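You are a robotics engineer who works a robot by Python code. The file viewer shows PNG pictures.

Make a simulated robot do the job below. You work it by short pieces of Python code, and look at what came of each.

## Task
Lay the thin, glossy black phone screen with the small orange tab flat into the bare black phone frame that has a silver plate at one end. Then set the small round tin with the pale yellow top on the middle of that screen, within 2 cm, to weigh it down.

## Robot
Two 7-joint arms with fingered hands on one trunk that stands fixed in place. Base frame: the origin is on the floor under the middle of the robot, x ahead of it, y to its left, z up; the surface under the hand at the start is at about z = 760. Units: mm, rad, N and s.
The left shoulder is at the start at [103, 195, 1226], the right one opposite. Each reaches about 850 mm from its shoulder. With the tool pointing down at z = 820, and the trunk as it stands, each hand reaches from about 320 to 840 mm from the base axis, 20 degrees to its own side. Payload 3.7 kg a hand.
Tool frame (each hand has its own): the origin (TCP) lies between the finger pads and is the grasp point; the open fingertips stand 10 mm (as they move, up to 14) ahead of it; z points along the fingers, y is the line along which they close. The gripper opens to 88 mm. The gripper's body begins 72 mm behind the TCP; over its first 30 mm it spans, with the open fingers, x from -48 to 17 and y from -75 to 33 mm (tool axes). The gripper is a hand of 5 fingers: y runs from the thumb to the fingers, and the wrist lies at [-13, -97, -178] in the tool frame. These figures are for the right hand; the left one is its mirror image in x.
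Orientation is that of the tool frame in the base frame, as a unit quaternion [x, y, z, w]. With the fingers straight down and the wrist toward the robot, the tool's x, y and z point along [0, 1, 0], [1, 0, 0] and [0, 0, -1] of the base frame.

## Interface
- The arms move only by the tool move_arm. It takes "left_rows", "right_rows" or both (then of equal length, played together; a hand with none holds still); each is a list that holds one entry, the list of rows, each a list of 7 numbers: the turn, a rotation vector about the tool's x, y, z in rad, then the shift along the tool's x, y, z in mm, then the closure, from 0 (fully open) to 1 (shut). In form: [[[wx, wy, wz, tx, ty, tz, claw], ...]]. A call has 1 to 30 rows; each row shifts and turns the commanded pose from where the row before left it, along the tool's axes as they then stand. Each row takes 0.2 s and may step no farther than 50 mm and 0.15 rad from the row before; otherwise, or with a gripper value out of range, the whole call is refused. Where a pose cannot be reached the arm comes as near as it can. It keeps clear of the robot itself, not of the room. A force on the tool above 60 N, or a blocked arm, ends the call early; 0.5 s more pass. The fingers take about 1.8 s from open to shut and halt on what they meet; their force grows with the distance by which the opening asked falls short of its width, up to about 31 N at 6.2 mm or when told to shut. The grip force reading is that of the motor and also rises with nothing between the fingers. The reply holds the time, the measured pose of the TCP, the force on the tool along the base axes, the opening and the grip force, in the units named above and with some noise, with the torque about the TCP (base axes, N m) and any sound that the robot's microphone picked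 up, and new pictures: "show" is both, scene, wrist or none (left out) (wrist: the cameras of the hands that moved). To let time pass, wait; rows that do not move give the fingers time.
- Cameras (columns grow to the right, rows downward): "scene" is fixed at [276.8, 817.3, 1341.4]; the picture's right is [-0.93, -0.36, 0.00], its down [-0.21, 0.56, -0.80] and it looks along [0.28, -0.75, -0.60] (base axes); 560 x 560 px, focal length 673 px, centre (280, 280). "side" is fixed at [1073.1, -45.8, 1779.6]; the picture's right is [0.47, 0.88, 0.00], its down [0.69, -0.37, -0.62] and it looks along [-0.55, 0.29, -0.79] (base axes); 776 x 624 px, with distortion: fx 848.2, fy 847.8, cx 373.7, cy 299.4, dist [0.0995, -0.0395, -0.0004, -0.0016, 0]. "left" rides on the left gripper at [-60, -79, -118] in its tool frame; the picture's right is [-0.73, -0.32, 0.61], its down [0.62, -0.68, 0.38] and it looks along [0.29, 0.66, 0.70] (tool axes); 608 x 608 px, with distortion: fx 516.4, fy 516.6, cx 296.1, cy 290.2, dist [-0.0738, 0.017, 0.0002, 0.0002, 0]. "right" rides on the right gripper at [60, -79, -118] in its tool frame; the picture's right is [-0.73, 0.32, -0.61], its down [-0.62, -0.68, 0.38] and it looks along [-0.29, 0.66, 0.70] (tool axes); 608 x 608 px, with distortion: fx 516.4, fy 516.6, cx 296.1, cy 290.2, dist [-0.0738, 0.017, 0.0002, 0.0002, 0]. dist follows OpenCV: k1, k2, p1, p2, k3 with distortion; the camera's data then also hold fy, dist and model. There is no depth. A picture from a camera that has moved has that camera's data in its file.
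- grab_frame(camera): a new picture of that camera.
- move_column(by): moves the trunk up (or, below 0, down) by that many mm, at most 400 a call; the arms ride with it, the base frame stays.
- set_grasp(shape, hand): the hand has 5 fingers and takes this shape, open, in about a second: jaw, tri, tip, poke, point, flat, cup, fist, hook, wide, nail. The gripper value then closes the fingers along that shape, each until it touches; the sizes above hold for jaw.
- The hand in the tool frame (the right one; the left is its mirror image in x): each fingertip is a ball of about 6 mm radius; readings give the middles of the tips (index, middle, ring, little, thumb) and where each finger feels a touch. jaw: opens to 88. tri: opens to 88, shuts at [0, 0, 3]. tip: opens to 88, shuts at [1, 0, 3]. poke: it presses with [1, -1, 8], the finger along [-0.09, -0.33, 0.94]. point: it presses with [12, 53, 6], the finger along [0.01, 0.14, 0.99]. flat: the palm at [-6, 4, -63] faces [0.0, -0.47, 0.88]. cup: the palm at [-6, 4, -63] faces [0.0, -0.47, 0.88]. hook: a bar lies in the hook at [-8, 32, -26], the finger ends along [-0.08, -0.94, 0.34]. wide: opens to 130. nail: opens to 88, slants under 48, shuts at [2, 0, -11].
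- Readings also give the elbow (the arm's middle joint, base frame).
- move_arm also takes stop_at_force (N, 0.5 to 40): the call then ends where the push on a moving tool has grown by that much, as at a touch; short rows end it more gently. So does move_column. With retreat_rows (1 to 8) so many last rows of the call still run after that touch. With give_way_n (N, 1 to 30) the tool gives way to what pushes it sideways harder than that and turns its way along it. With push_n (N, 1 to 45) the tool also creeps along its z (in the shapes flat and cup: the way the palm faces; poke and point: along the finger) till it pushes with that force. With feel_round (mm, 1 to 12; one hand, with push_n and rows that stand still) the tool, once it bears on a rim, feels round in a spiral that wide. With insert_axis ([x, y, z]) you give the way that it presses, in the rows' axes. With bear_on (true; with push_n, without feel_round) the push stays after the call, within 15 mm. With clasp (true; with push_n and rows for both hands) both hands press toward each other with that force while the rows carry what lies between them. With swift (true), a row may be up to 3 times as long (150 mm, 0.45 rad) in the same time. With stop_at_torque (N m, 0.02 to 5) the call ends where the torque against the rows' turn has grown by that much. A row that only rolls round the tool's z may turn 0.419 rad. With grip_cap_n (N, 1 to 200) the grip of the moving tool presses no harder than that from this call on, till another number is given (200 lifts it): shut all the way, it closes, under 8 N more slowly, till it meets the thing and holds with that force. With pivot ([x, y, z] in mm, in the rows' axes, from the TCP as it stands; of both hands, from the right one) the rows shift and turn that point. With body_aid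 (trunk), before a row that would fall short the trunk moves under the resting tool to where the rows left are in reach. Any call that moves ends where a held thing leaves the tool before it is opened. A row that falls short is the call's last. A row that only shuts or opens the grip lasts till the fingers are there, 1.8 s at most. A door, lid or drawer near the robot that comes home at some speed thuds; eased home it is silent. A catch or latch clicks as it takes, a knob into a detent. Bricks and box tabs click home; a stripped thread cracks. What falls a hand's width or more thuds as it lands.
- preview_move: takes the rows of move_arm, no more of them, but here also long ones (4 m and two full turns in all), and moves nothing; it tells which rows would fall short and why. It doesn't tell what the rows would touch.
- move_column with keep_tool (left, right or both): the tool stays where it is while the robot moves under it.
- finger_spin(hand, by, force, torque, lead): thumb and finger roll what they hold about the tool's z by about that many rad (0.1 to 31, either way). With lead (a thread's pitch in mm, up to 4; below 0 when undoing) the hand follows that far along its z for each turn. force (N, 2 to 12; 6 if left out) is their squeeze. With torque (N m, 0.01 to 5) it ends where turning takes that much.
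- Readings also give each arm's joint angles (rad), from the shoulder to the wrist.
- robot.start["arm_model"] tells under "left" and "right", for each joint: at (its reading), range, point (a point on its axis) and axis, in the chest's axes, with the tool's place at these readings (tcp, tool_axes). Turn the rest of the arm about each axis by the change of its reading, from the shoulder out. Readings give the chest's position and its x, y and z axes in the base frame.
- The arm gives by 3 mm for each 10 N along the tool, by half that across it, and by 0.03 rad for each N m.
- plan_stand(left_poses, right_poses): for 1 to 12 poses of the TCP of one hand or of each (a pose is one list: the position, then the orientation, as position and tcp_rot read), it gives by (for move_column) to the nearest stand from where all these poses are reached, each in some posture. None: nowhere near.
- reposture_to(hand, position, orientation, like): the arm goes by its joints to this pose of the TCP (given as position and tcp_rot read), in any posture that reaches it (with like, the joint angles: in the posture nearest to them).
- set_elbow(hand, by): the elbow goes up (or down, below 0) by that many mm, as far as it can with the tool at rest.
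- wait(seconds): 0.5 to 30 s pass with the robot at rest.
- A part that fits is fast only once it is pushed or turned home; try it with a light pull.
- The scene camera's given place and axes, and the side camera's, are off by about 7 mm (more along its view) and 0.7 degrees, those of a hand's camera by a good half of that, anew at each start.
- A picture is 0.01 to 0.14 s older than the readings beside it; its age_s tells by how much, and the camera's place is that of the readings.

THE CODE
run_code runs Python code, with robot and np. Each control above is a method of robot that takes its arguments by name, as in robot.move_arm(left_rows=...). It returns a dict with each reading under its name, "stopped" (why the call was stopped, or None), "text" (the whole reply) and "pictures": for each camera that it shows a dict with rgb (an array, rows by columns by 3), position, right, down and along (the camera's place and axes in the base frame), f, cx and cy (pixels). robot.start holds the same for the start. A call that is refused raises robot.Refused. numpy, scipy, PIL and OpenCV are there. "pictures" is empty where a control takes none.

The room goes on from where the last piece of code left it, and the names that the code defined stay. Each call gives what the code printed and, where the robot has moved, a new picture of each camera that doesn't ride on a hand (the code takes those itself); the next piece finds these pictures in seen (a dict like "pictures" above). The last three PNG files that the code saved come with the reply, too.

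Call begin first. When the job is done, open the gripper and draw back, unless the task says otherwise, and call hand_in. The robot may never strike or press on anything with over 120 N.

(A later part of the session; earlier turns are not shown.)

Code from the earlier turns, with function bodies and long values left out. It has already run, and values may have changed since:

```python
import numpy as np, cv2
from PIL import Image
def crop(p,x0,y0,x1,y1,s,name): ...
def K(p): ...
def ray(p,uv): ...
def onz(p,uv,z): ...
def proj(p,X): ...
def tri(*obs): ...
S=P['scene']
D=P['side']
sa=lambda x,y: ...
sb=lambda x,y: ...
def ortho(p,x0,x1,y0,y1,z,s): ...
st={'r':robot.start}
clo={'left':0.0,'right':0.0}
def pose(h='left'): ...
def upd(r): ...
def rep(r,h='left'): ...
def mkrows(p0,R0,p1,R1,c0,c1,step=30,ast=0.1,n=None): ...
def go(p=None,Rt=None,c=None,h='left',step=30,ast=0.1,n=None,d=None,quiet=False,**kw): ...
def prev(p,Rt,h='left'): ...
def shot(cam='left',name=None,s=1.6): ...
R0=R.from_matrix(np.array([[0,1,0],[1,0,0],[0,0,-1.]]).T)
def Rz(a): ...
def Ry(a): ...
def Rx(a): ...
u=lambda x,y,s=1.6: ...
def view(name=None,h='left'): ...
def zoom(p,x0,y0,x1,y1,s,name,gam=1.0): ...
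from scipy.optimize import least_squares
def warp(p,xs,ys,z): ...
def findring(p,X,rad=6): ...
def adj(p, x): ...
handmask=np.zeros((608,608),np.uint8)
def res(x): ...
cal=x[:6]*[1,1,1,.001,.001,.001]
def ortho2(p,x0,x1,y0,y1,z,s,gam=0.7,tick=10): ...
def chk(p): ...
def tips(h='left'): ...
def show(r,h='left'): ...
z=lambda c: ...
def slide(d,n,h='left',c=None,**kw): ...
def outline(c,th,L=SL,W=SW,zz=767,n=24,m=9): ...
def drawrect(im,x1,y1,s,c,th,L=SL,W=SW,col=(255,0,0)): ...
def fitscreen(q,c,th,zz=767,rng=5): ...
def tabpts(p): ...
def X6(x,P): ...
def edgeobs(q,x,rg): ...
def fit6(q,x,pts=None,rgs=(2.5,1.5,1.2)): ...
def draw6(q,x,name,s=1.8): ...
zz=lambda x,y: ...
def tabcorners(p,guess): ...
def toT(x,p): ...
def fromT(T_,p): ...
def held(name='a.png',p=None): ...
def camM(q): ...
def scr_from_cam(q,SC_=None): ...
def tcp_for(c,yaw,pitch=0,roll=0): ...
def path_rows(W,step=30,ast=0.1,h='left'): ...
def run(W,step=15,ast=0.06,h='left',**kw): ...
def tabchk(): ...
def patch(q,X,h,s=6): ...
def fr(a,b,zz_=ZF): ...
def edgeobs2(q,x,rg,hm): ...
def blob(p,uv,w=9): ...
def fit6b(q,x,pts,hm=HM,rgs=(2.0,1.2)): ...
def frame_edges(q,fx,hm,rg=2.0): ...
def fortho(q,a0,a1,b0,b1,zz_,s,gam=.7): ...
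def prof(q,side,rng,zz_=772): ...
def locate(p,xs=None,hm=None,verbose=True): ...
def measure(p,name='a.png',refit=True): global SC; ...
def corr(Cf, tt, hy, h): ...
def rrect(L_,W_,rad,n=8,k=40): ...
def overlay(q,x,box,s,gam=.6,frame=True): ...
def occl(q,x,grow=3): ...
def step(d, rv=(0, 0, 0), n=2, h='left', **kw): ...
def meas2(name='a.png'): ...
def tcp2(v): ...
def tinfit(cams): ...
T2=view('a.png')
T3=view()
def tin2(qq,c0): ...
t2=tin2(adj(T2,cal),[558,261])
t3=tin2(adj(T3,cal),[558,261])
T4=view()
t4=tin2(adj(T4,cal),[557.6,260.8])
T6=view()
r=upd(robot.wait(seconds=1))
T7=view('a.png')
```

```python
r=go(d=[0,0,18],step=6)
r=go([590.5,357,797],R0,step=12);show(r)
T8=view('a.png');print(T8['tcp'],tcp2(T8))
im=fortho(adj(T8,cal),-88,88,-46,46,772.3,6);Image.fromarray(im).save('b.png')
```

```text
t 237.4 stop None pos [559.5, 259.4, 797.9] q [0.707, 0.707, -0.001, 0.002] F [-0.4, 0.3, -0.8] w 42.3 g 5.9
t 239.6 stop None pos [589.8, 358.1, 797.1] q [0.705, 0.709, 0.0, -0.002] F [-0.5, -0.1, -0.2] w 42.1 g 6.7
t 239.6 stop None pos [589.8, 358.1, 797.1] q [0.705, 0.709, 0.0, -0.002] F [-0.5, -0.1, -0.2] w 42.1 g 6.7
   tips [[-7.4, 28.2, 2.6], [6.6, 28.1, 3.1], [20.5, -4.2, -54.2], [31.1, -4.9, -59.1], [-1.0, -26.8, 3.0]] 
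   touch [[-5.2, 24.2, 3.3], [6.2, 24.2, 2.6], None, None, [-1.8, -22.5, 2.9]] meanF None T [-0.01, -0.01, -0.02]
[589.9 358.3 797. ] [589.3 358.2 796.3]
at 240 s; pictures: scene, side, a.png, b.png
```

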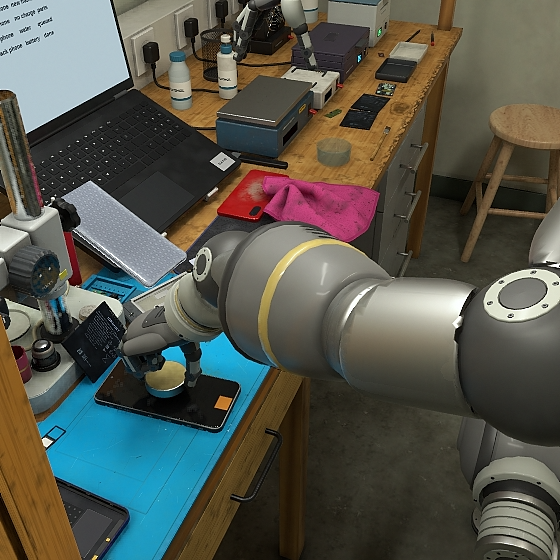

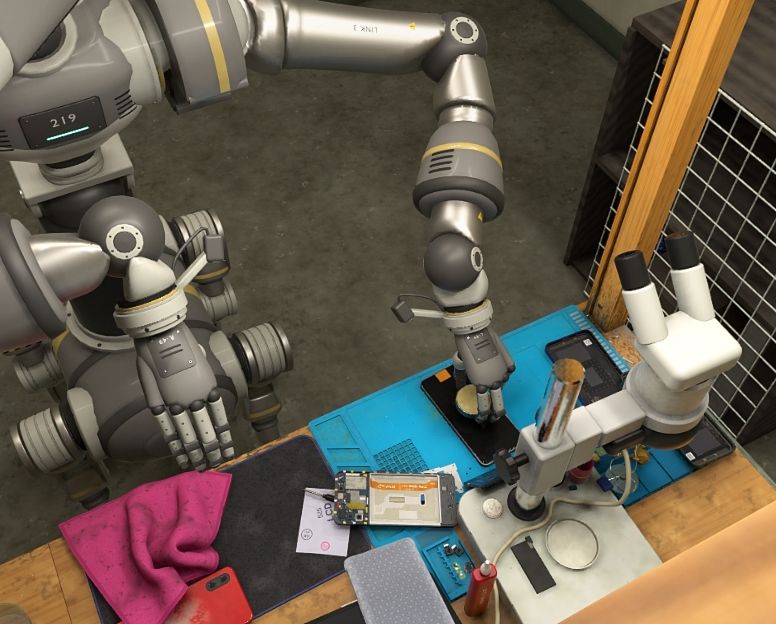

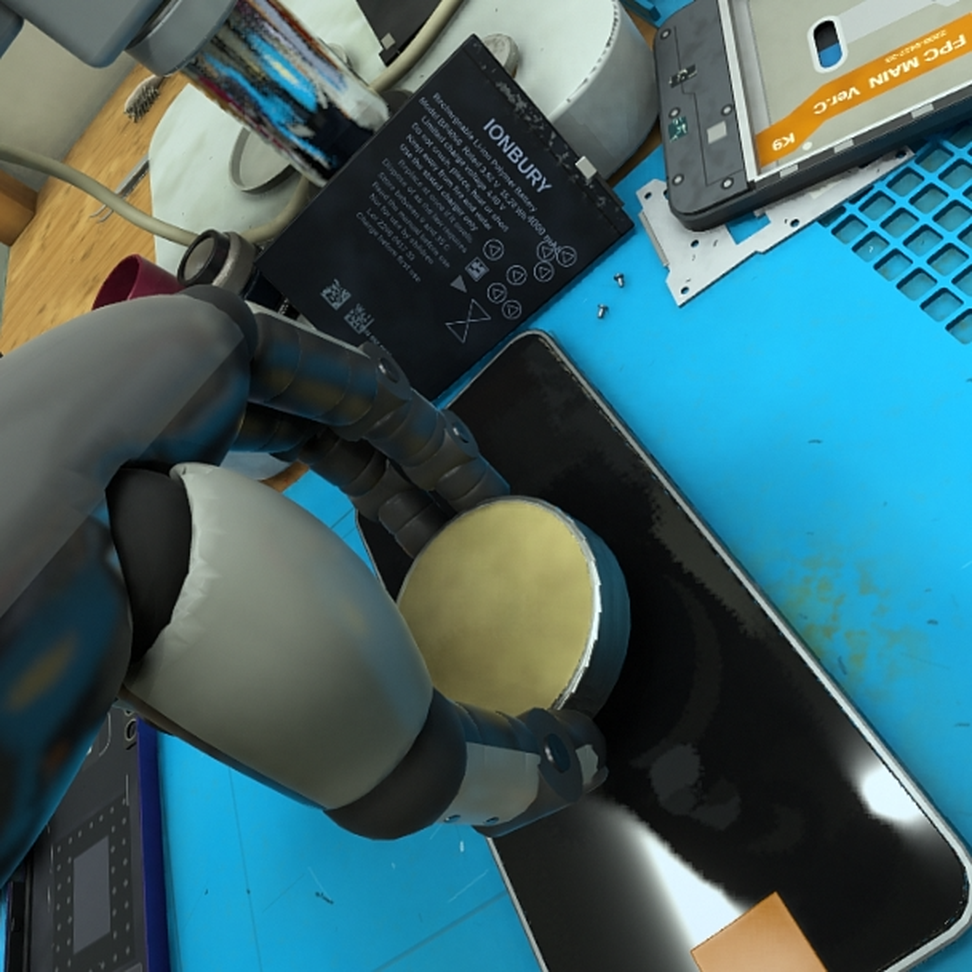

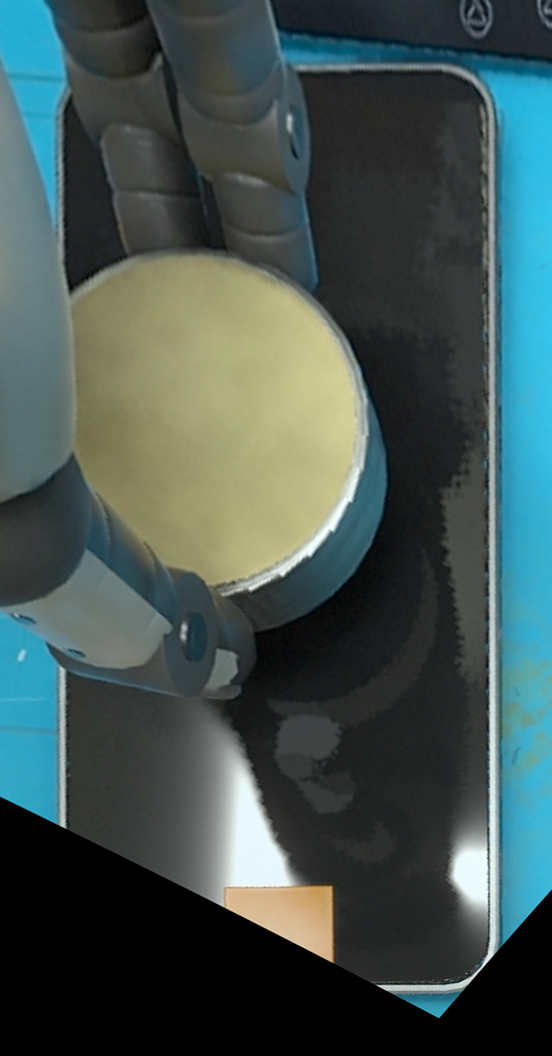

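```python
r=go(d=[0.5,-1.2,-11],step=4,stop_at_force=3)
r=go(d=[0,0,-8],step=0.8,stop_at_force=1.8);show(r)
r=upd(robot.wait(seconds=0.6));show(r)
T9=view();print(T9['tcp'],tcp2(T9))
if T9['tcp'][2]<783.5:
    r=upd(robot.move_arm(left_rows=[[z(c) for c in (0.55,0.5,0.45,0.4,0.35,0.3,0.25,0.25)]]));clo['left']=0.25;show(r)
    r=go(d=[0,0,10],step=3)
    r=go(d=[0,0,30],step=10)
    r=go([500,385,860],Rz(-20)*R0,step=15)
    F1=view('a.png')
```

```text
t 241.2 stop None pos [588.7, 357.7, 785.8] q [0.704, 0.71, 0.0, -0.002] F [0.1, -0.1, -0.9] w 41.9 g 5.8
t 243.3 stop stopped in row 8 (left hand): the force on the tool changed by as much as was asked; the commanded pose now lies on the row's line, as far along as the tool got pos [589.8, 357.8, 781.5] q [0.704, 0.71, 0.001, -0.001] F [0.4, -0.4, 0.6] w 41.9 g 6.4
t 243.3 stop stopped in row 8 (left hand): the force on the tool changed by as much as was asked; the commanded pose now lies on the row's line, as far along as the tool got pos [589.8, 357.8, 781.5] q [0.704, 0.71, 0.001, -0.001] F [0.4, -0.4, 0.6] w 41.9 g 6.4
   tips [[-7.4, 28.2, 2.6], [8.3, 27.6, 3.8], [20.5, -4.2, -54.2], [31.1, -4.9, -59.1], [0.1, -26.7, 2.3]] 
   touch [[-4.9, 23.8, 3.5], [6.7, 24.9, 3.6], None, None, [-0.2, -22.0, 3.0]] meanF None T [0.02, -0.04, -0.02]
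t 243.9 stop None pos [590.0, 357.7, 781.5] q [0.705, 0.709, 0.001, -0.001] F [-0.2, 0.2, 0.3] w 41.9 g 6.2
   tips [[-7.4, 28.2, 2.6], [8.3, 27.6, 3.8], [20.5, -4.2, -54.2], [31.1, -4.9, -59.1], [0.1, -26.7, 2.3]] 
   touch [[-5.9, 23.9, 3.1], [6.3, 24.7, 3.8], None, None, [-0.3, -22.6, 2.6]] meanF [0.19, 0.34, 0.65] T [-0.02, 0.01, 0.0]
[590.  357.8 781.5] [589.3 357.4 781.7]
t 246.9 stop None pos [590.0, 357.8, 781.5] q [0.704, 0.71, 0.001, -0.001] F [0.0, -0.2, 0.7] w 68.3 g 0.0
   tips [[-6.9, 39.1, 4.2], [6.8, 39.9, 3.4], [20.6, -6.6, -46.7], [31.0, -6.7, -52.9], [-0.4, -39.0, 2.2]] 
   touch None meanF [-0.09, -0.1, 0.16] T [0.03, -0.01, -0.01]
t 248.1 stop None pos [589.3, 357.6, 792.2] q [0.705, 0.709, 0.001, -0.001] F [0.4, -0.4, -0.1] w 67.8 g 0.1
t 249.1 stop None pos [588.0, 355.8, 821.3] q [0.704, 0.71, 0.001, -0.002] F [0.7, -0.6, 0.2] w 67.8 g 0.1
t 251.0 stop None pos [503.7, 386.2, 860.3] q [0.82, 0.573, -0.001, -0.002] F [-0.1, 0.9, 0.6] w 67.8 g 0.0
at 251 s; pictures: scene, side, a.png
```

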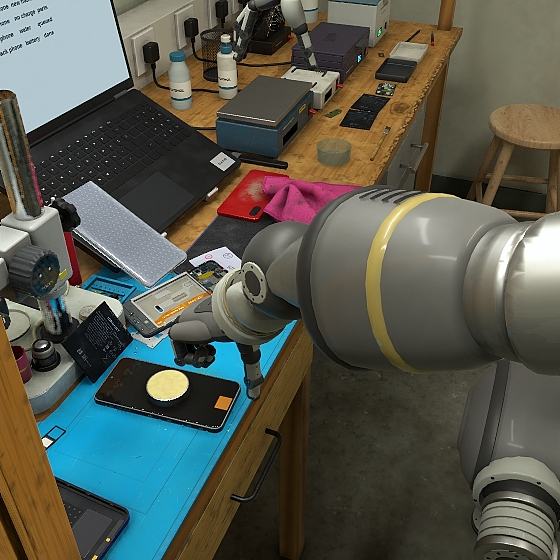

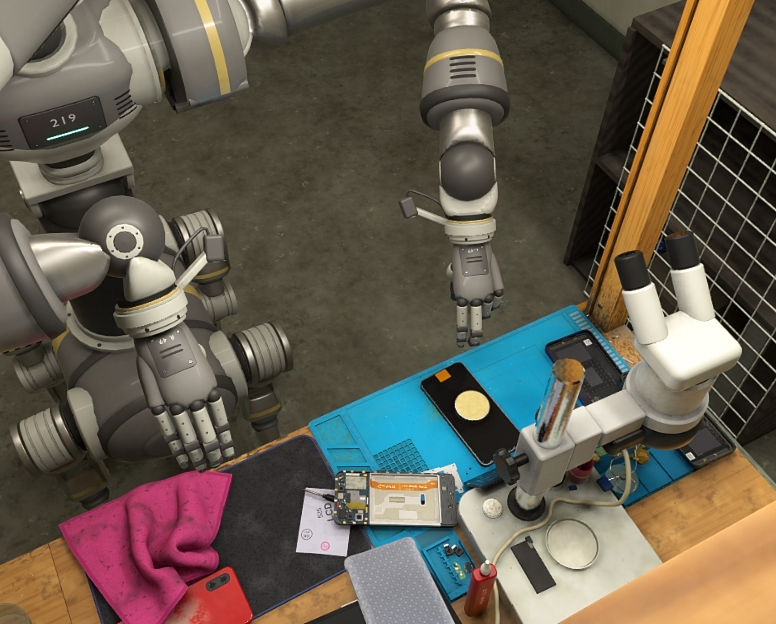

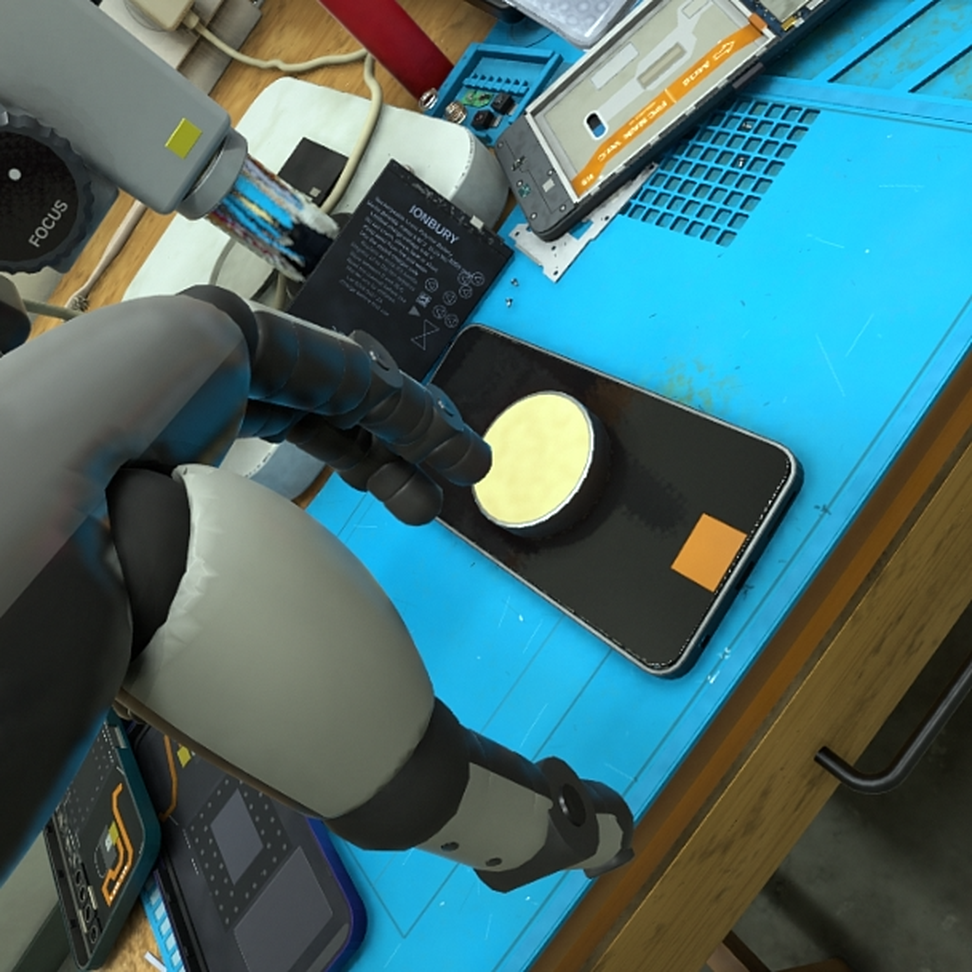

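```python
r=go([440,410,890],R0,c=0.0,step=20)
r=upd(robot.wait(seconds=3));F2=view();qf=adj(F2,cal)
a=fortho(qf,-88,88,-46,46,772.3,5);b=fortho(qf,-88,88,-46,46,784.0,5)
m=((b[...,0].astype(int)>200)&(b[...,1]>200)&(b[...,0].astype(int)-b[...,2]>10)).astype(np.uint8);m[700:]=0
n,lab,s_,cen=cv2.connectedComponentsWithStats(m);i=1+s_[1:,4].argmax();print('tin centre in frame axes (mm)',88-cen[i,1]/5,46-cen[i,0]/5,'dia',2*np.sqrt(s_[i,4]/np.pi)/5)
Image.fromarray(np.hstack([a,b])).save('a.png')
r=go([380,410,950],R0,step=25);r=upd(robot.wait(seconds=1));rep(r)
Sf=shot('scene');Df=shot('side')
Image.fromarray(np.hstack([S['rgb'],Sf['rgb']])).resize((1680,840),Image.LANCZOS).save('b.png')
Image.fromarray(np.hstack([D['rgb'][220:],Df['rgb'][220:]])).save('c.png')
```

```text
t 252.7 stop None pos [438.4, 410.4, 887.5] q [0.706, 0.708, -0.002, 0.003] F [-0.6, -1.5, 0.2] w 87.5 g 0.0
tin centre in frame axes (mm) -1.8067786502335679 2.256063015604809 dia 45.27261964513293
t 257.4 stop None pos [380.1, 408.6, 952.6] q [0.707, 0.707, 0.001, -0.001] F [0.3, 0.4, 0.6] w 87.5 g 0.0
t 258.4 stop None pos [380.3, 408.8, 952.2] q [0.707, 0.707, 0.001, -0.001] F [0.1, 0.4, -0.3] w 87.5 g 0.1
at 258 s; pictures: scene, side, a.png, b.png, c.png
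```

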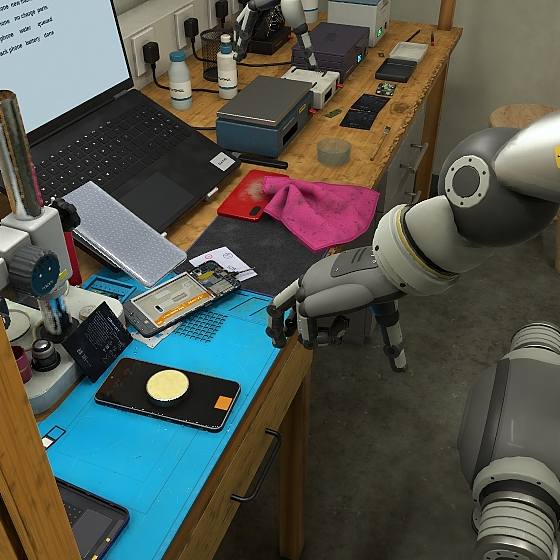

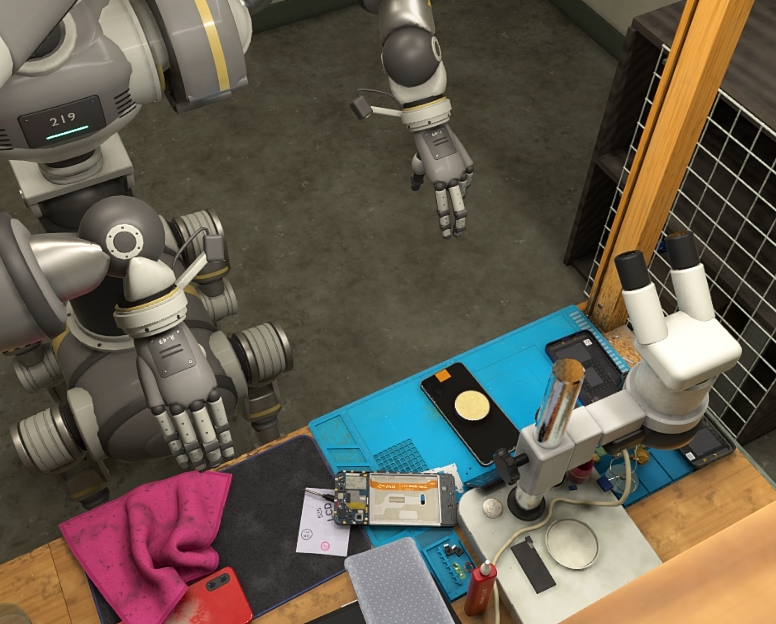

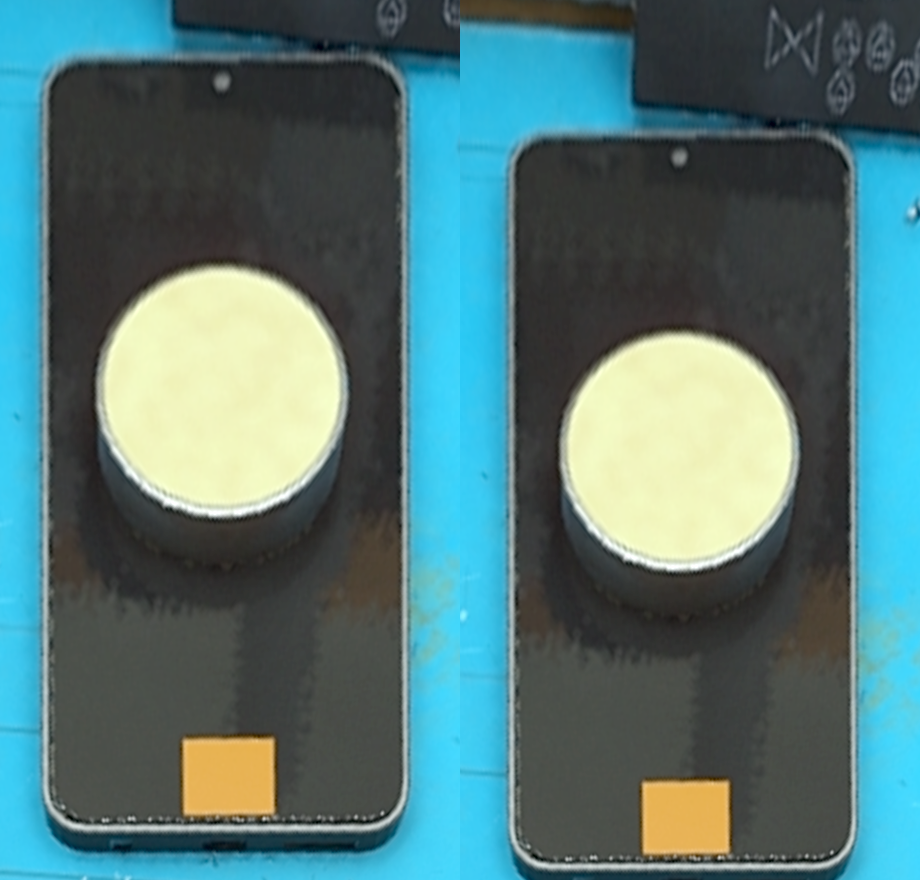

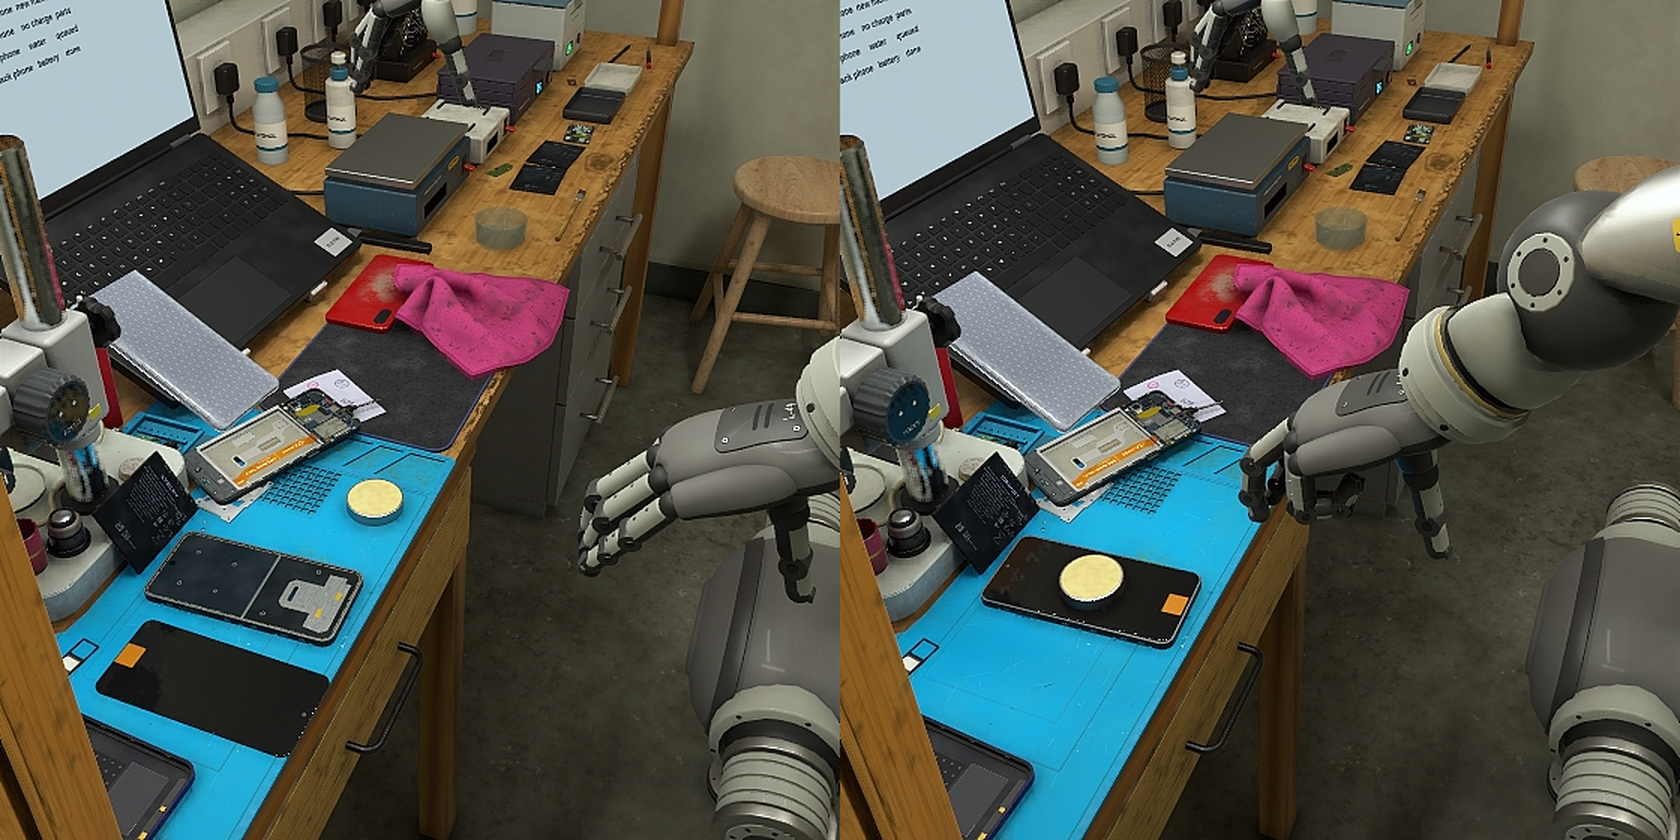

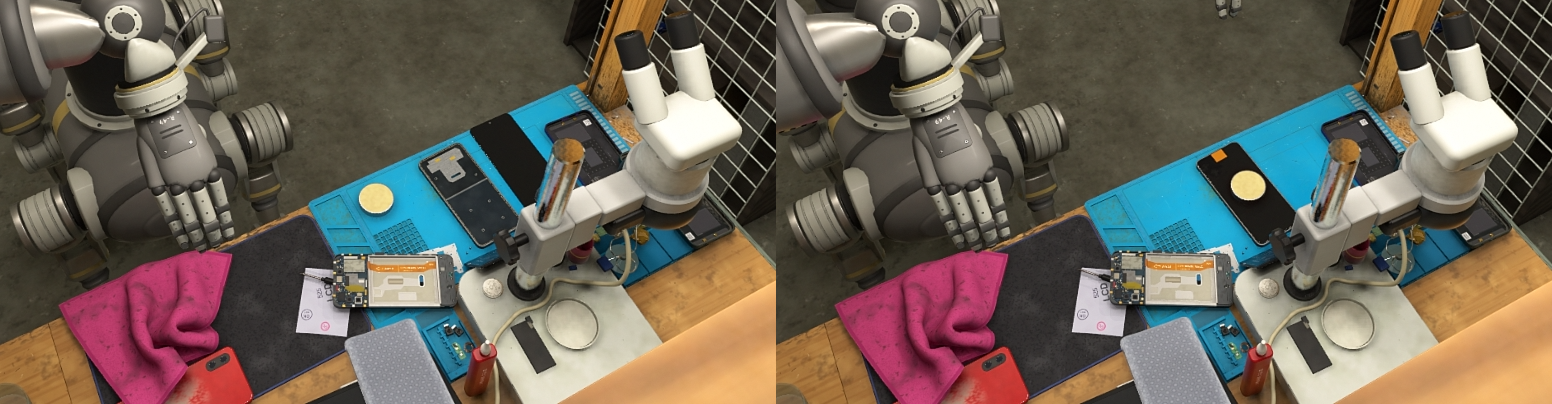

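Request:
hand_in()

```text
Handed in.
```

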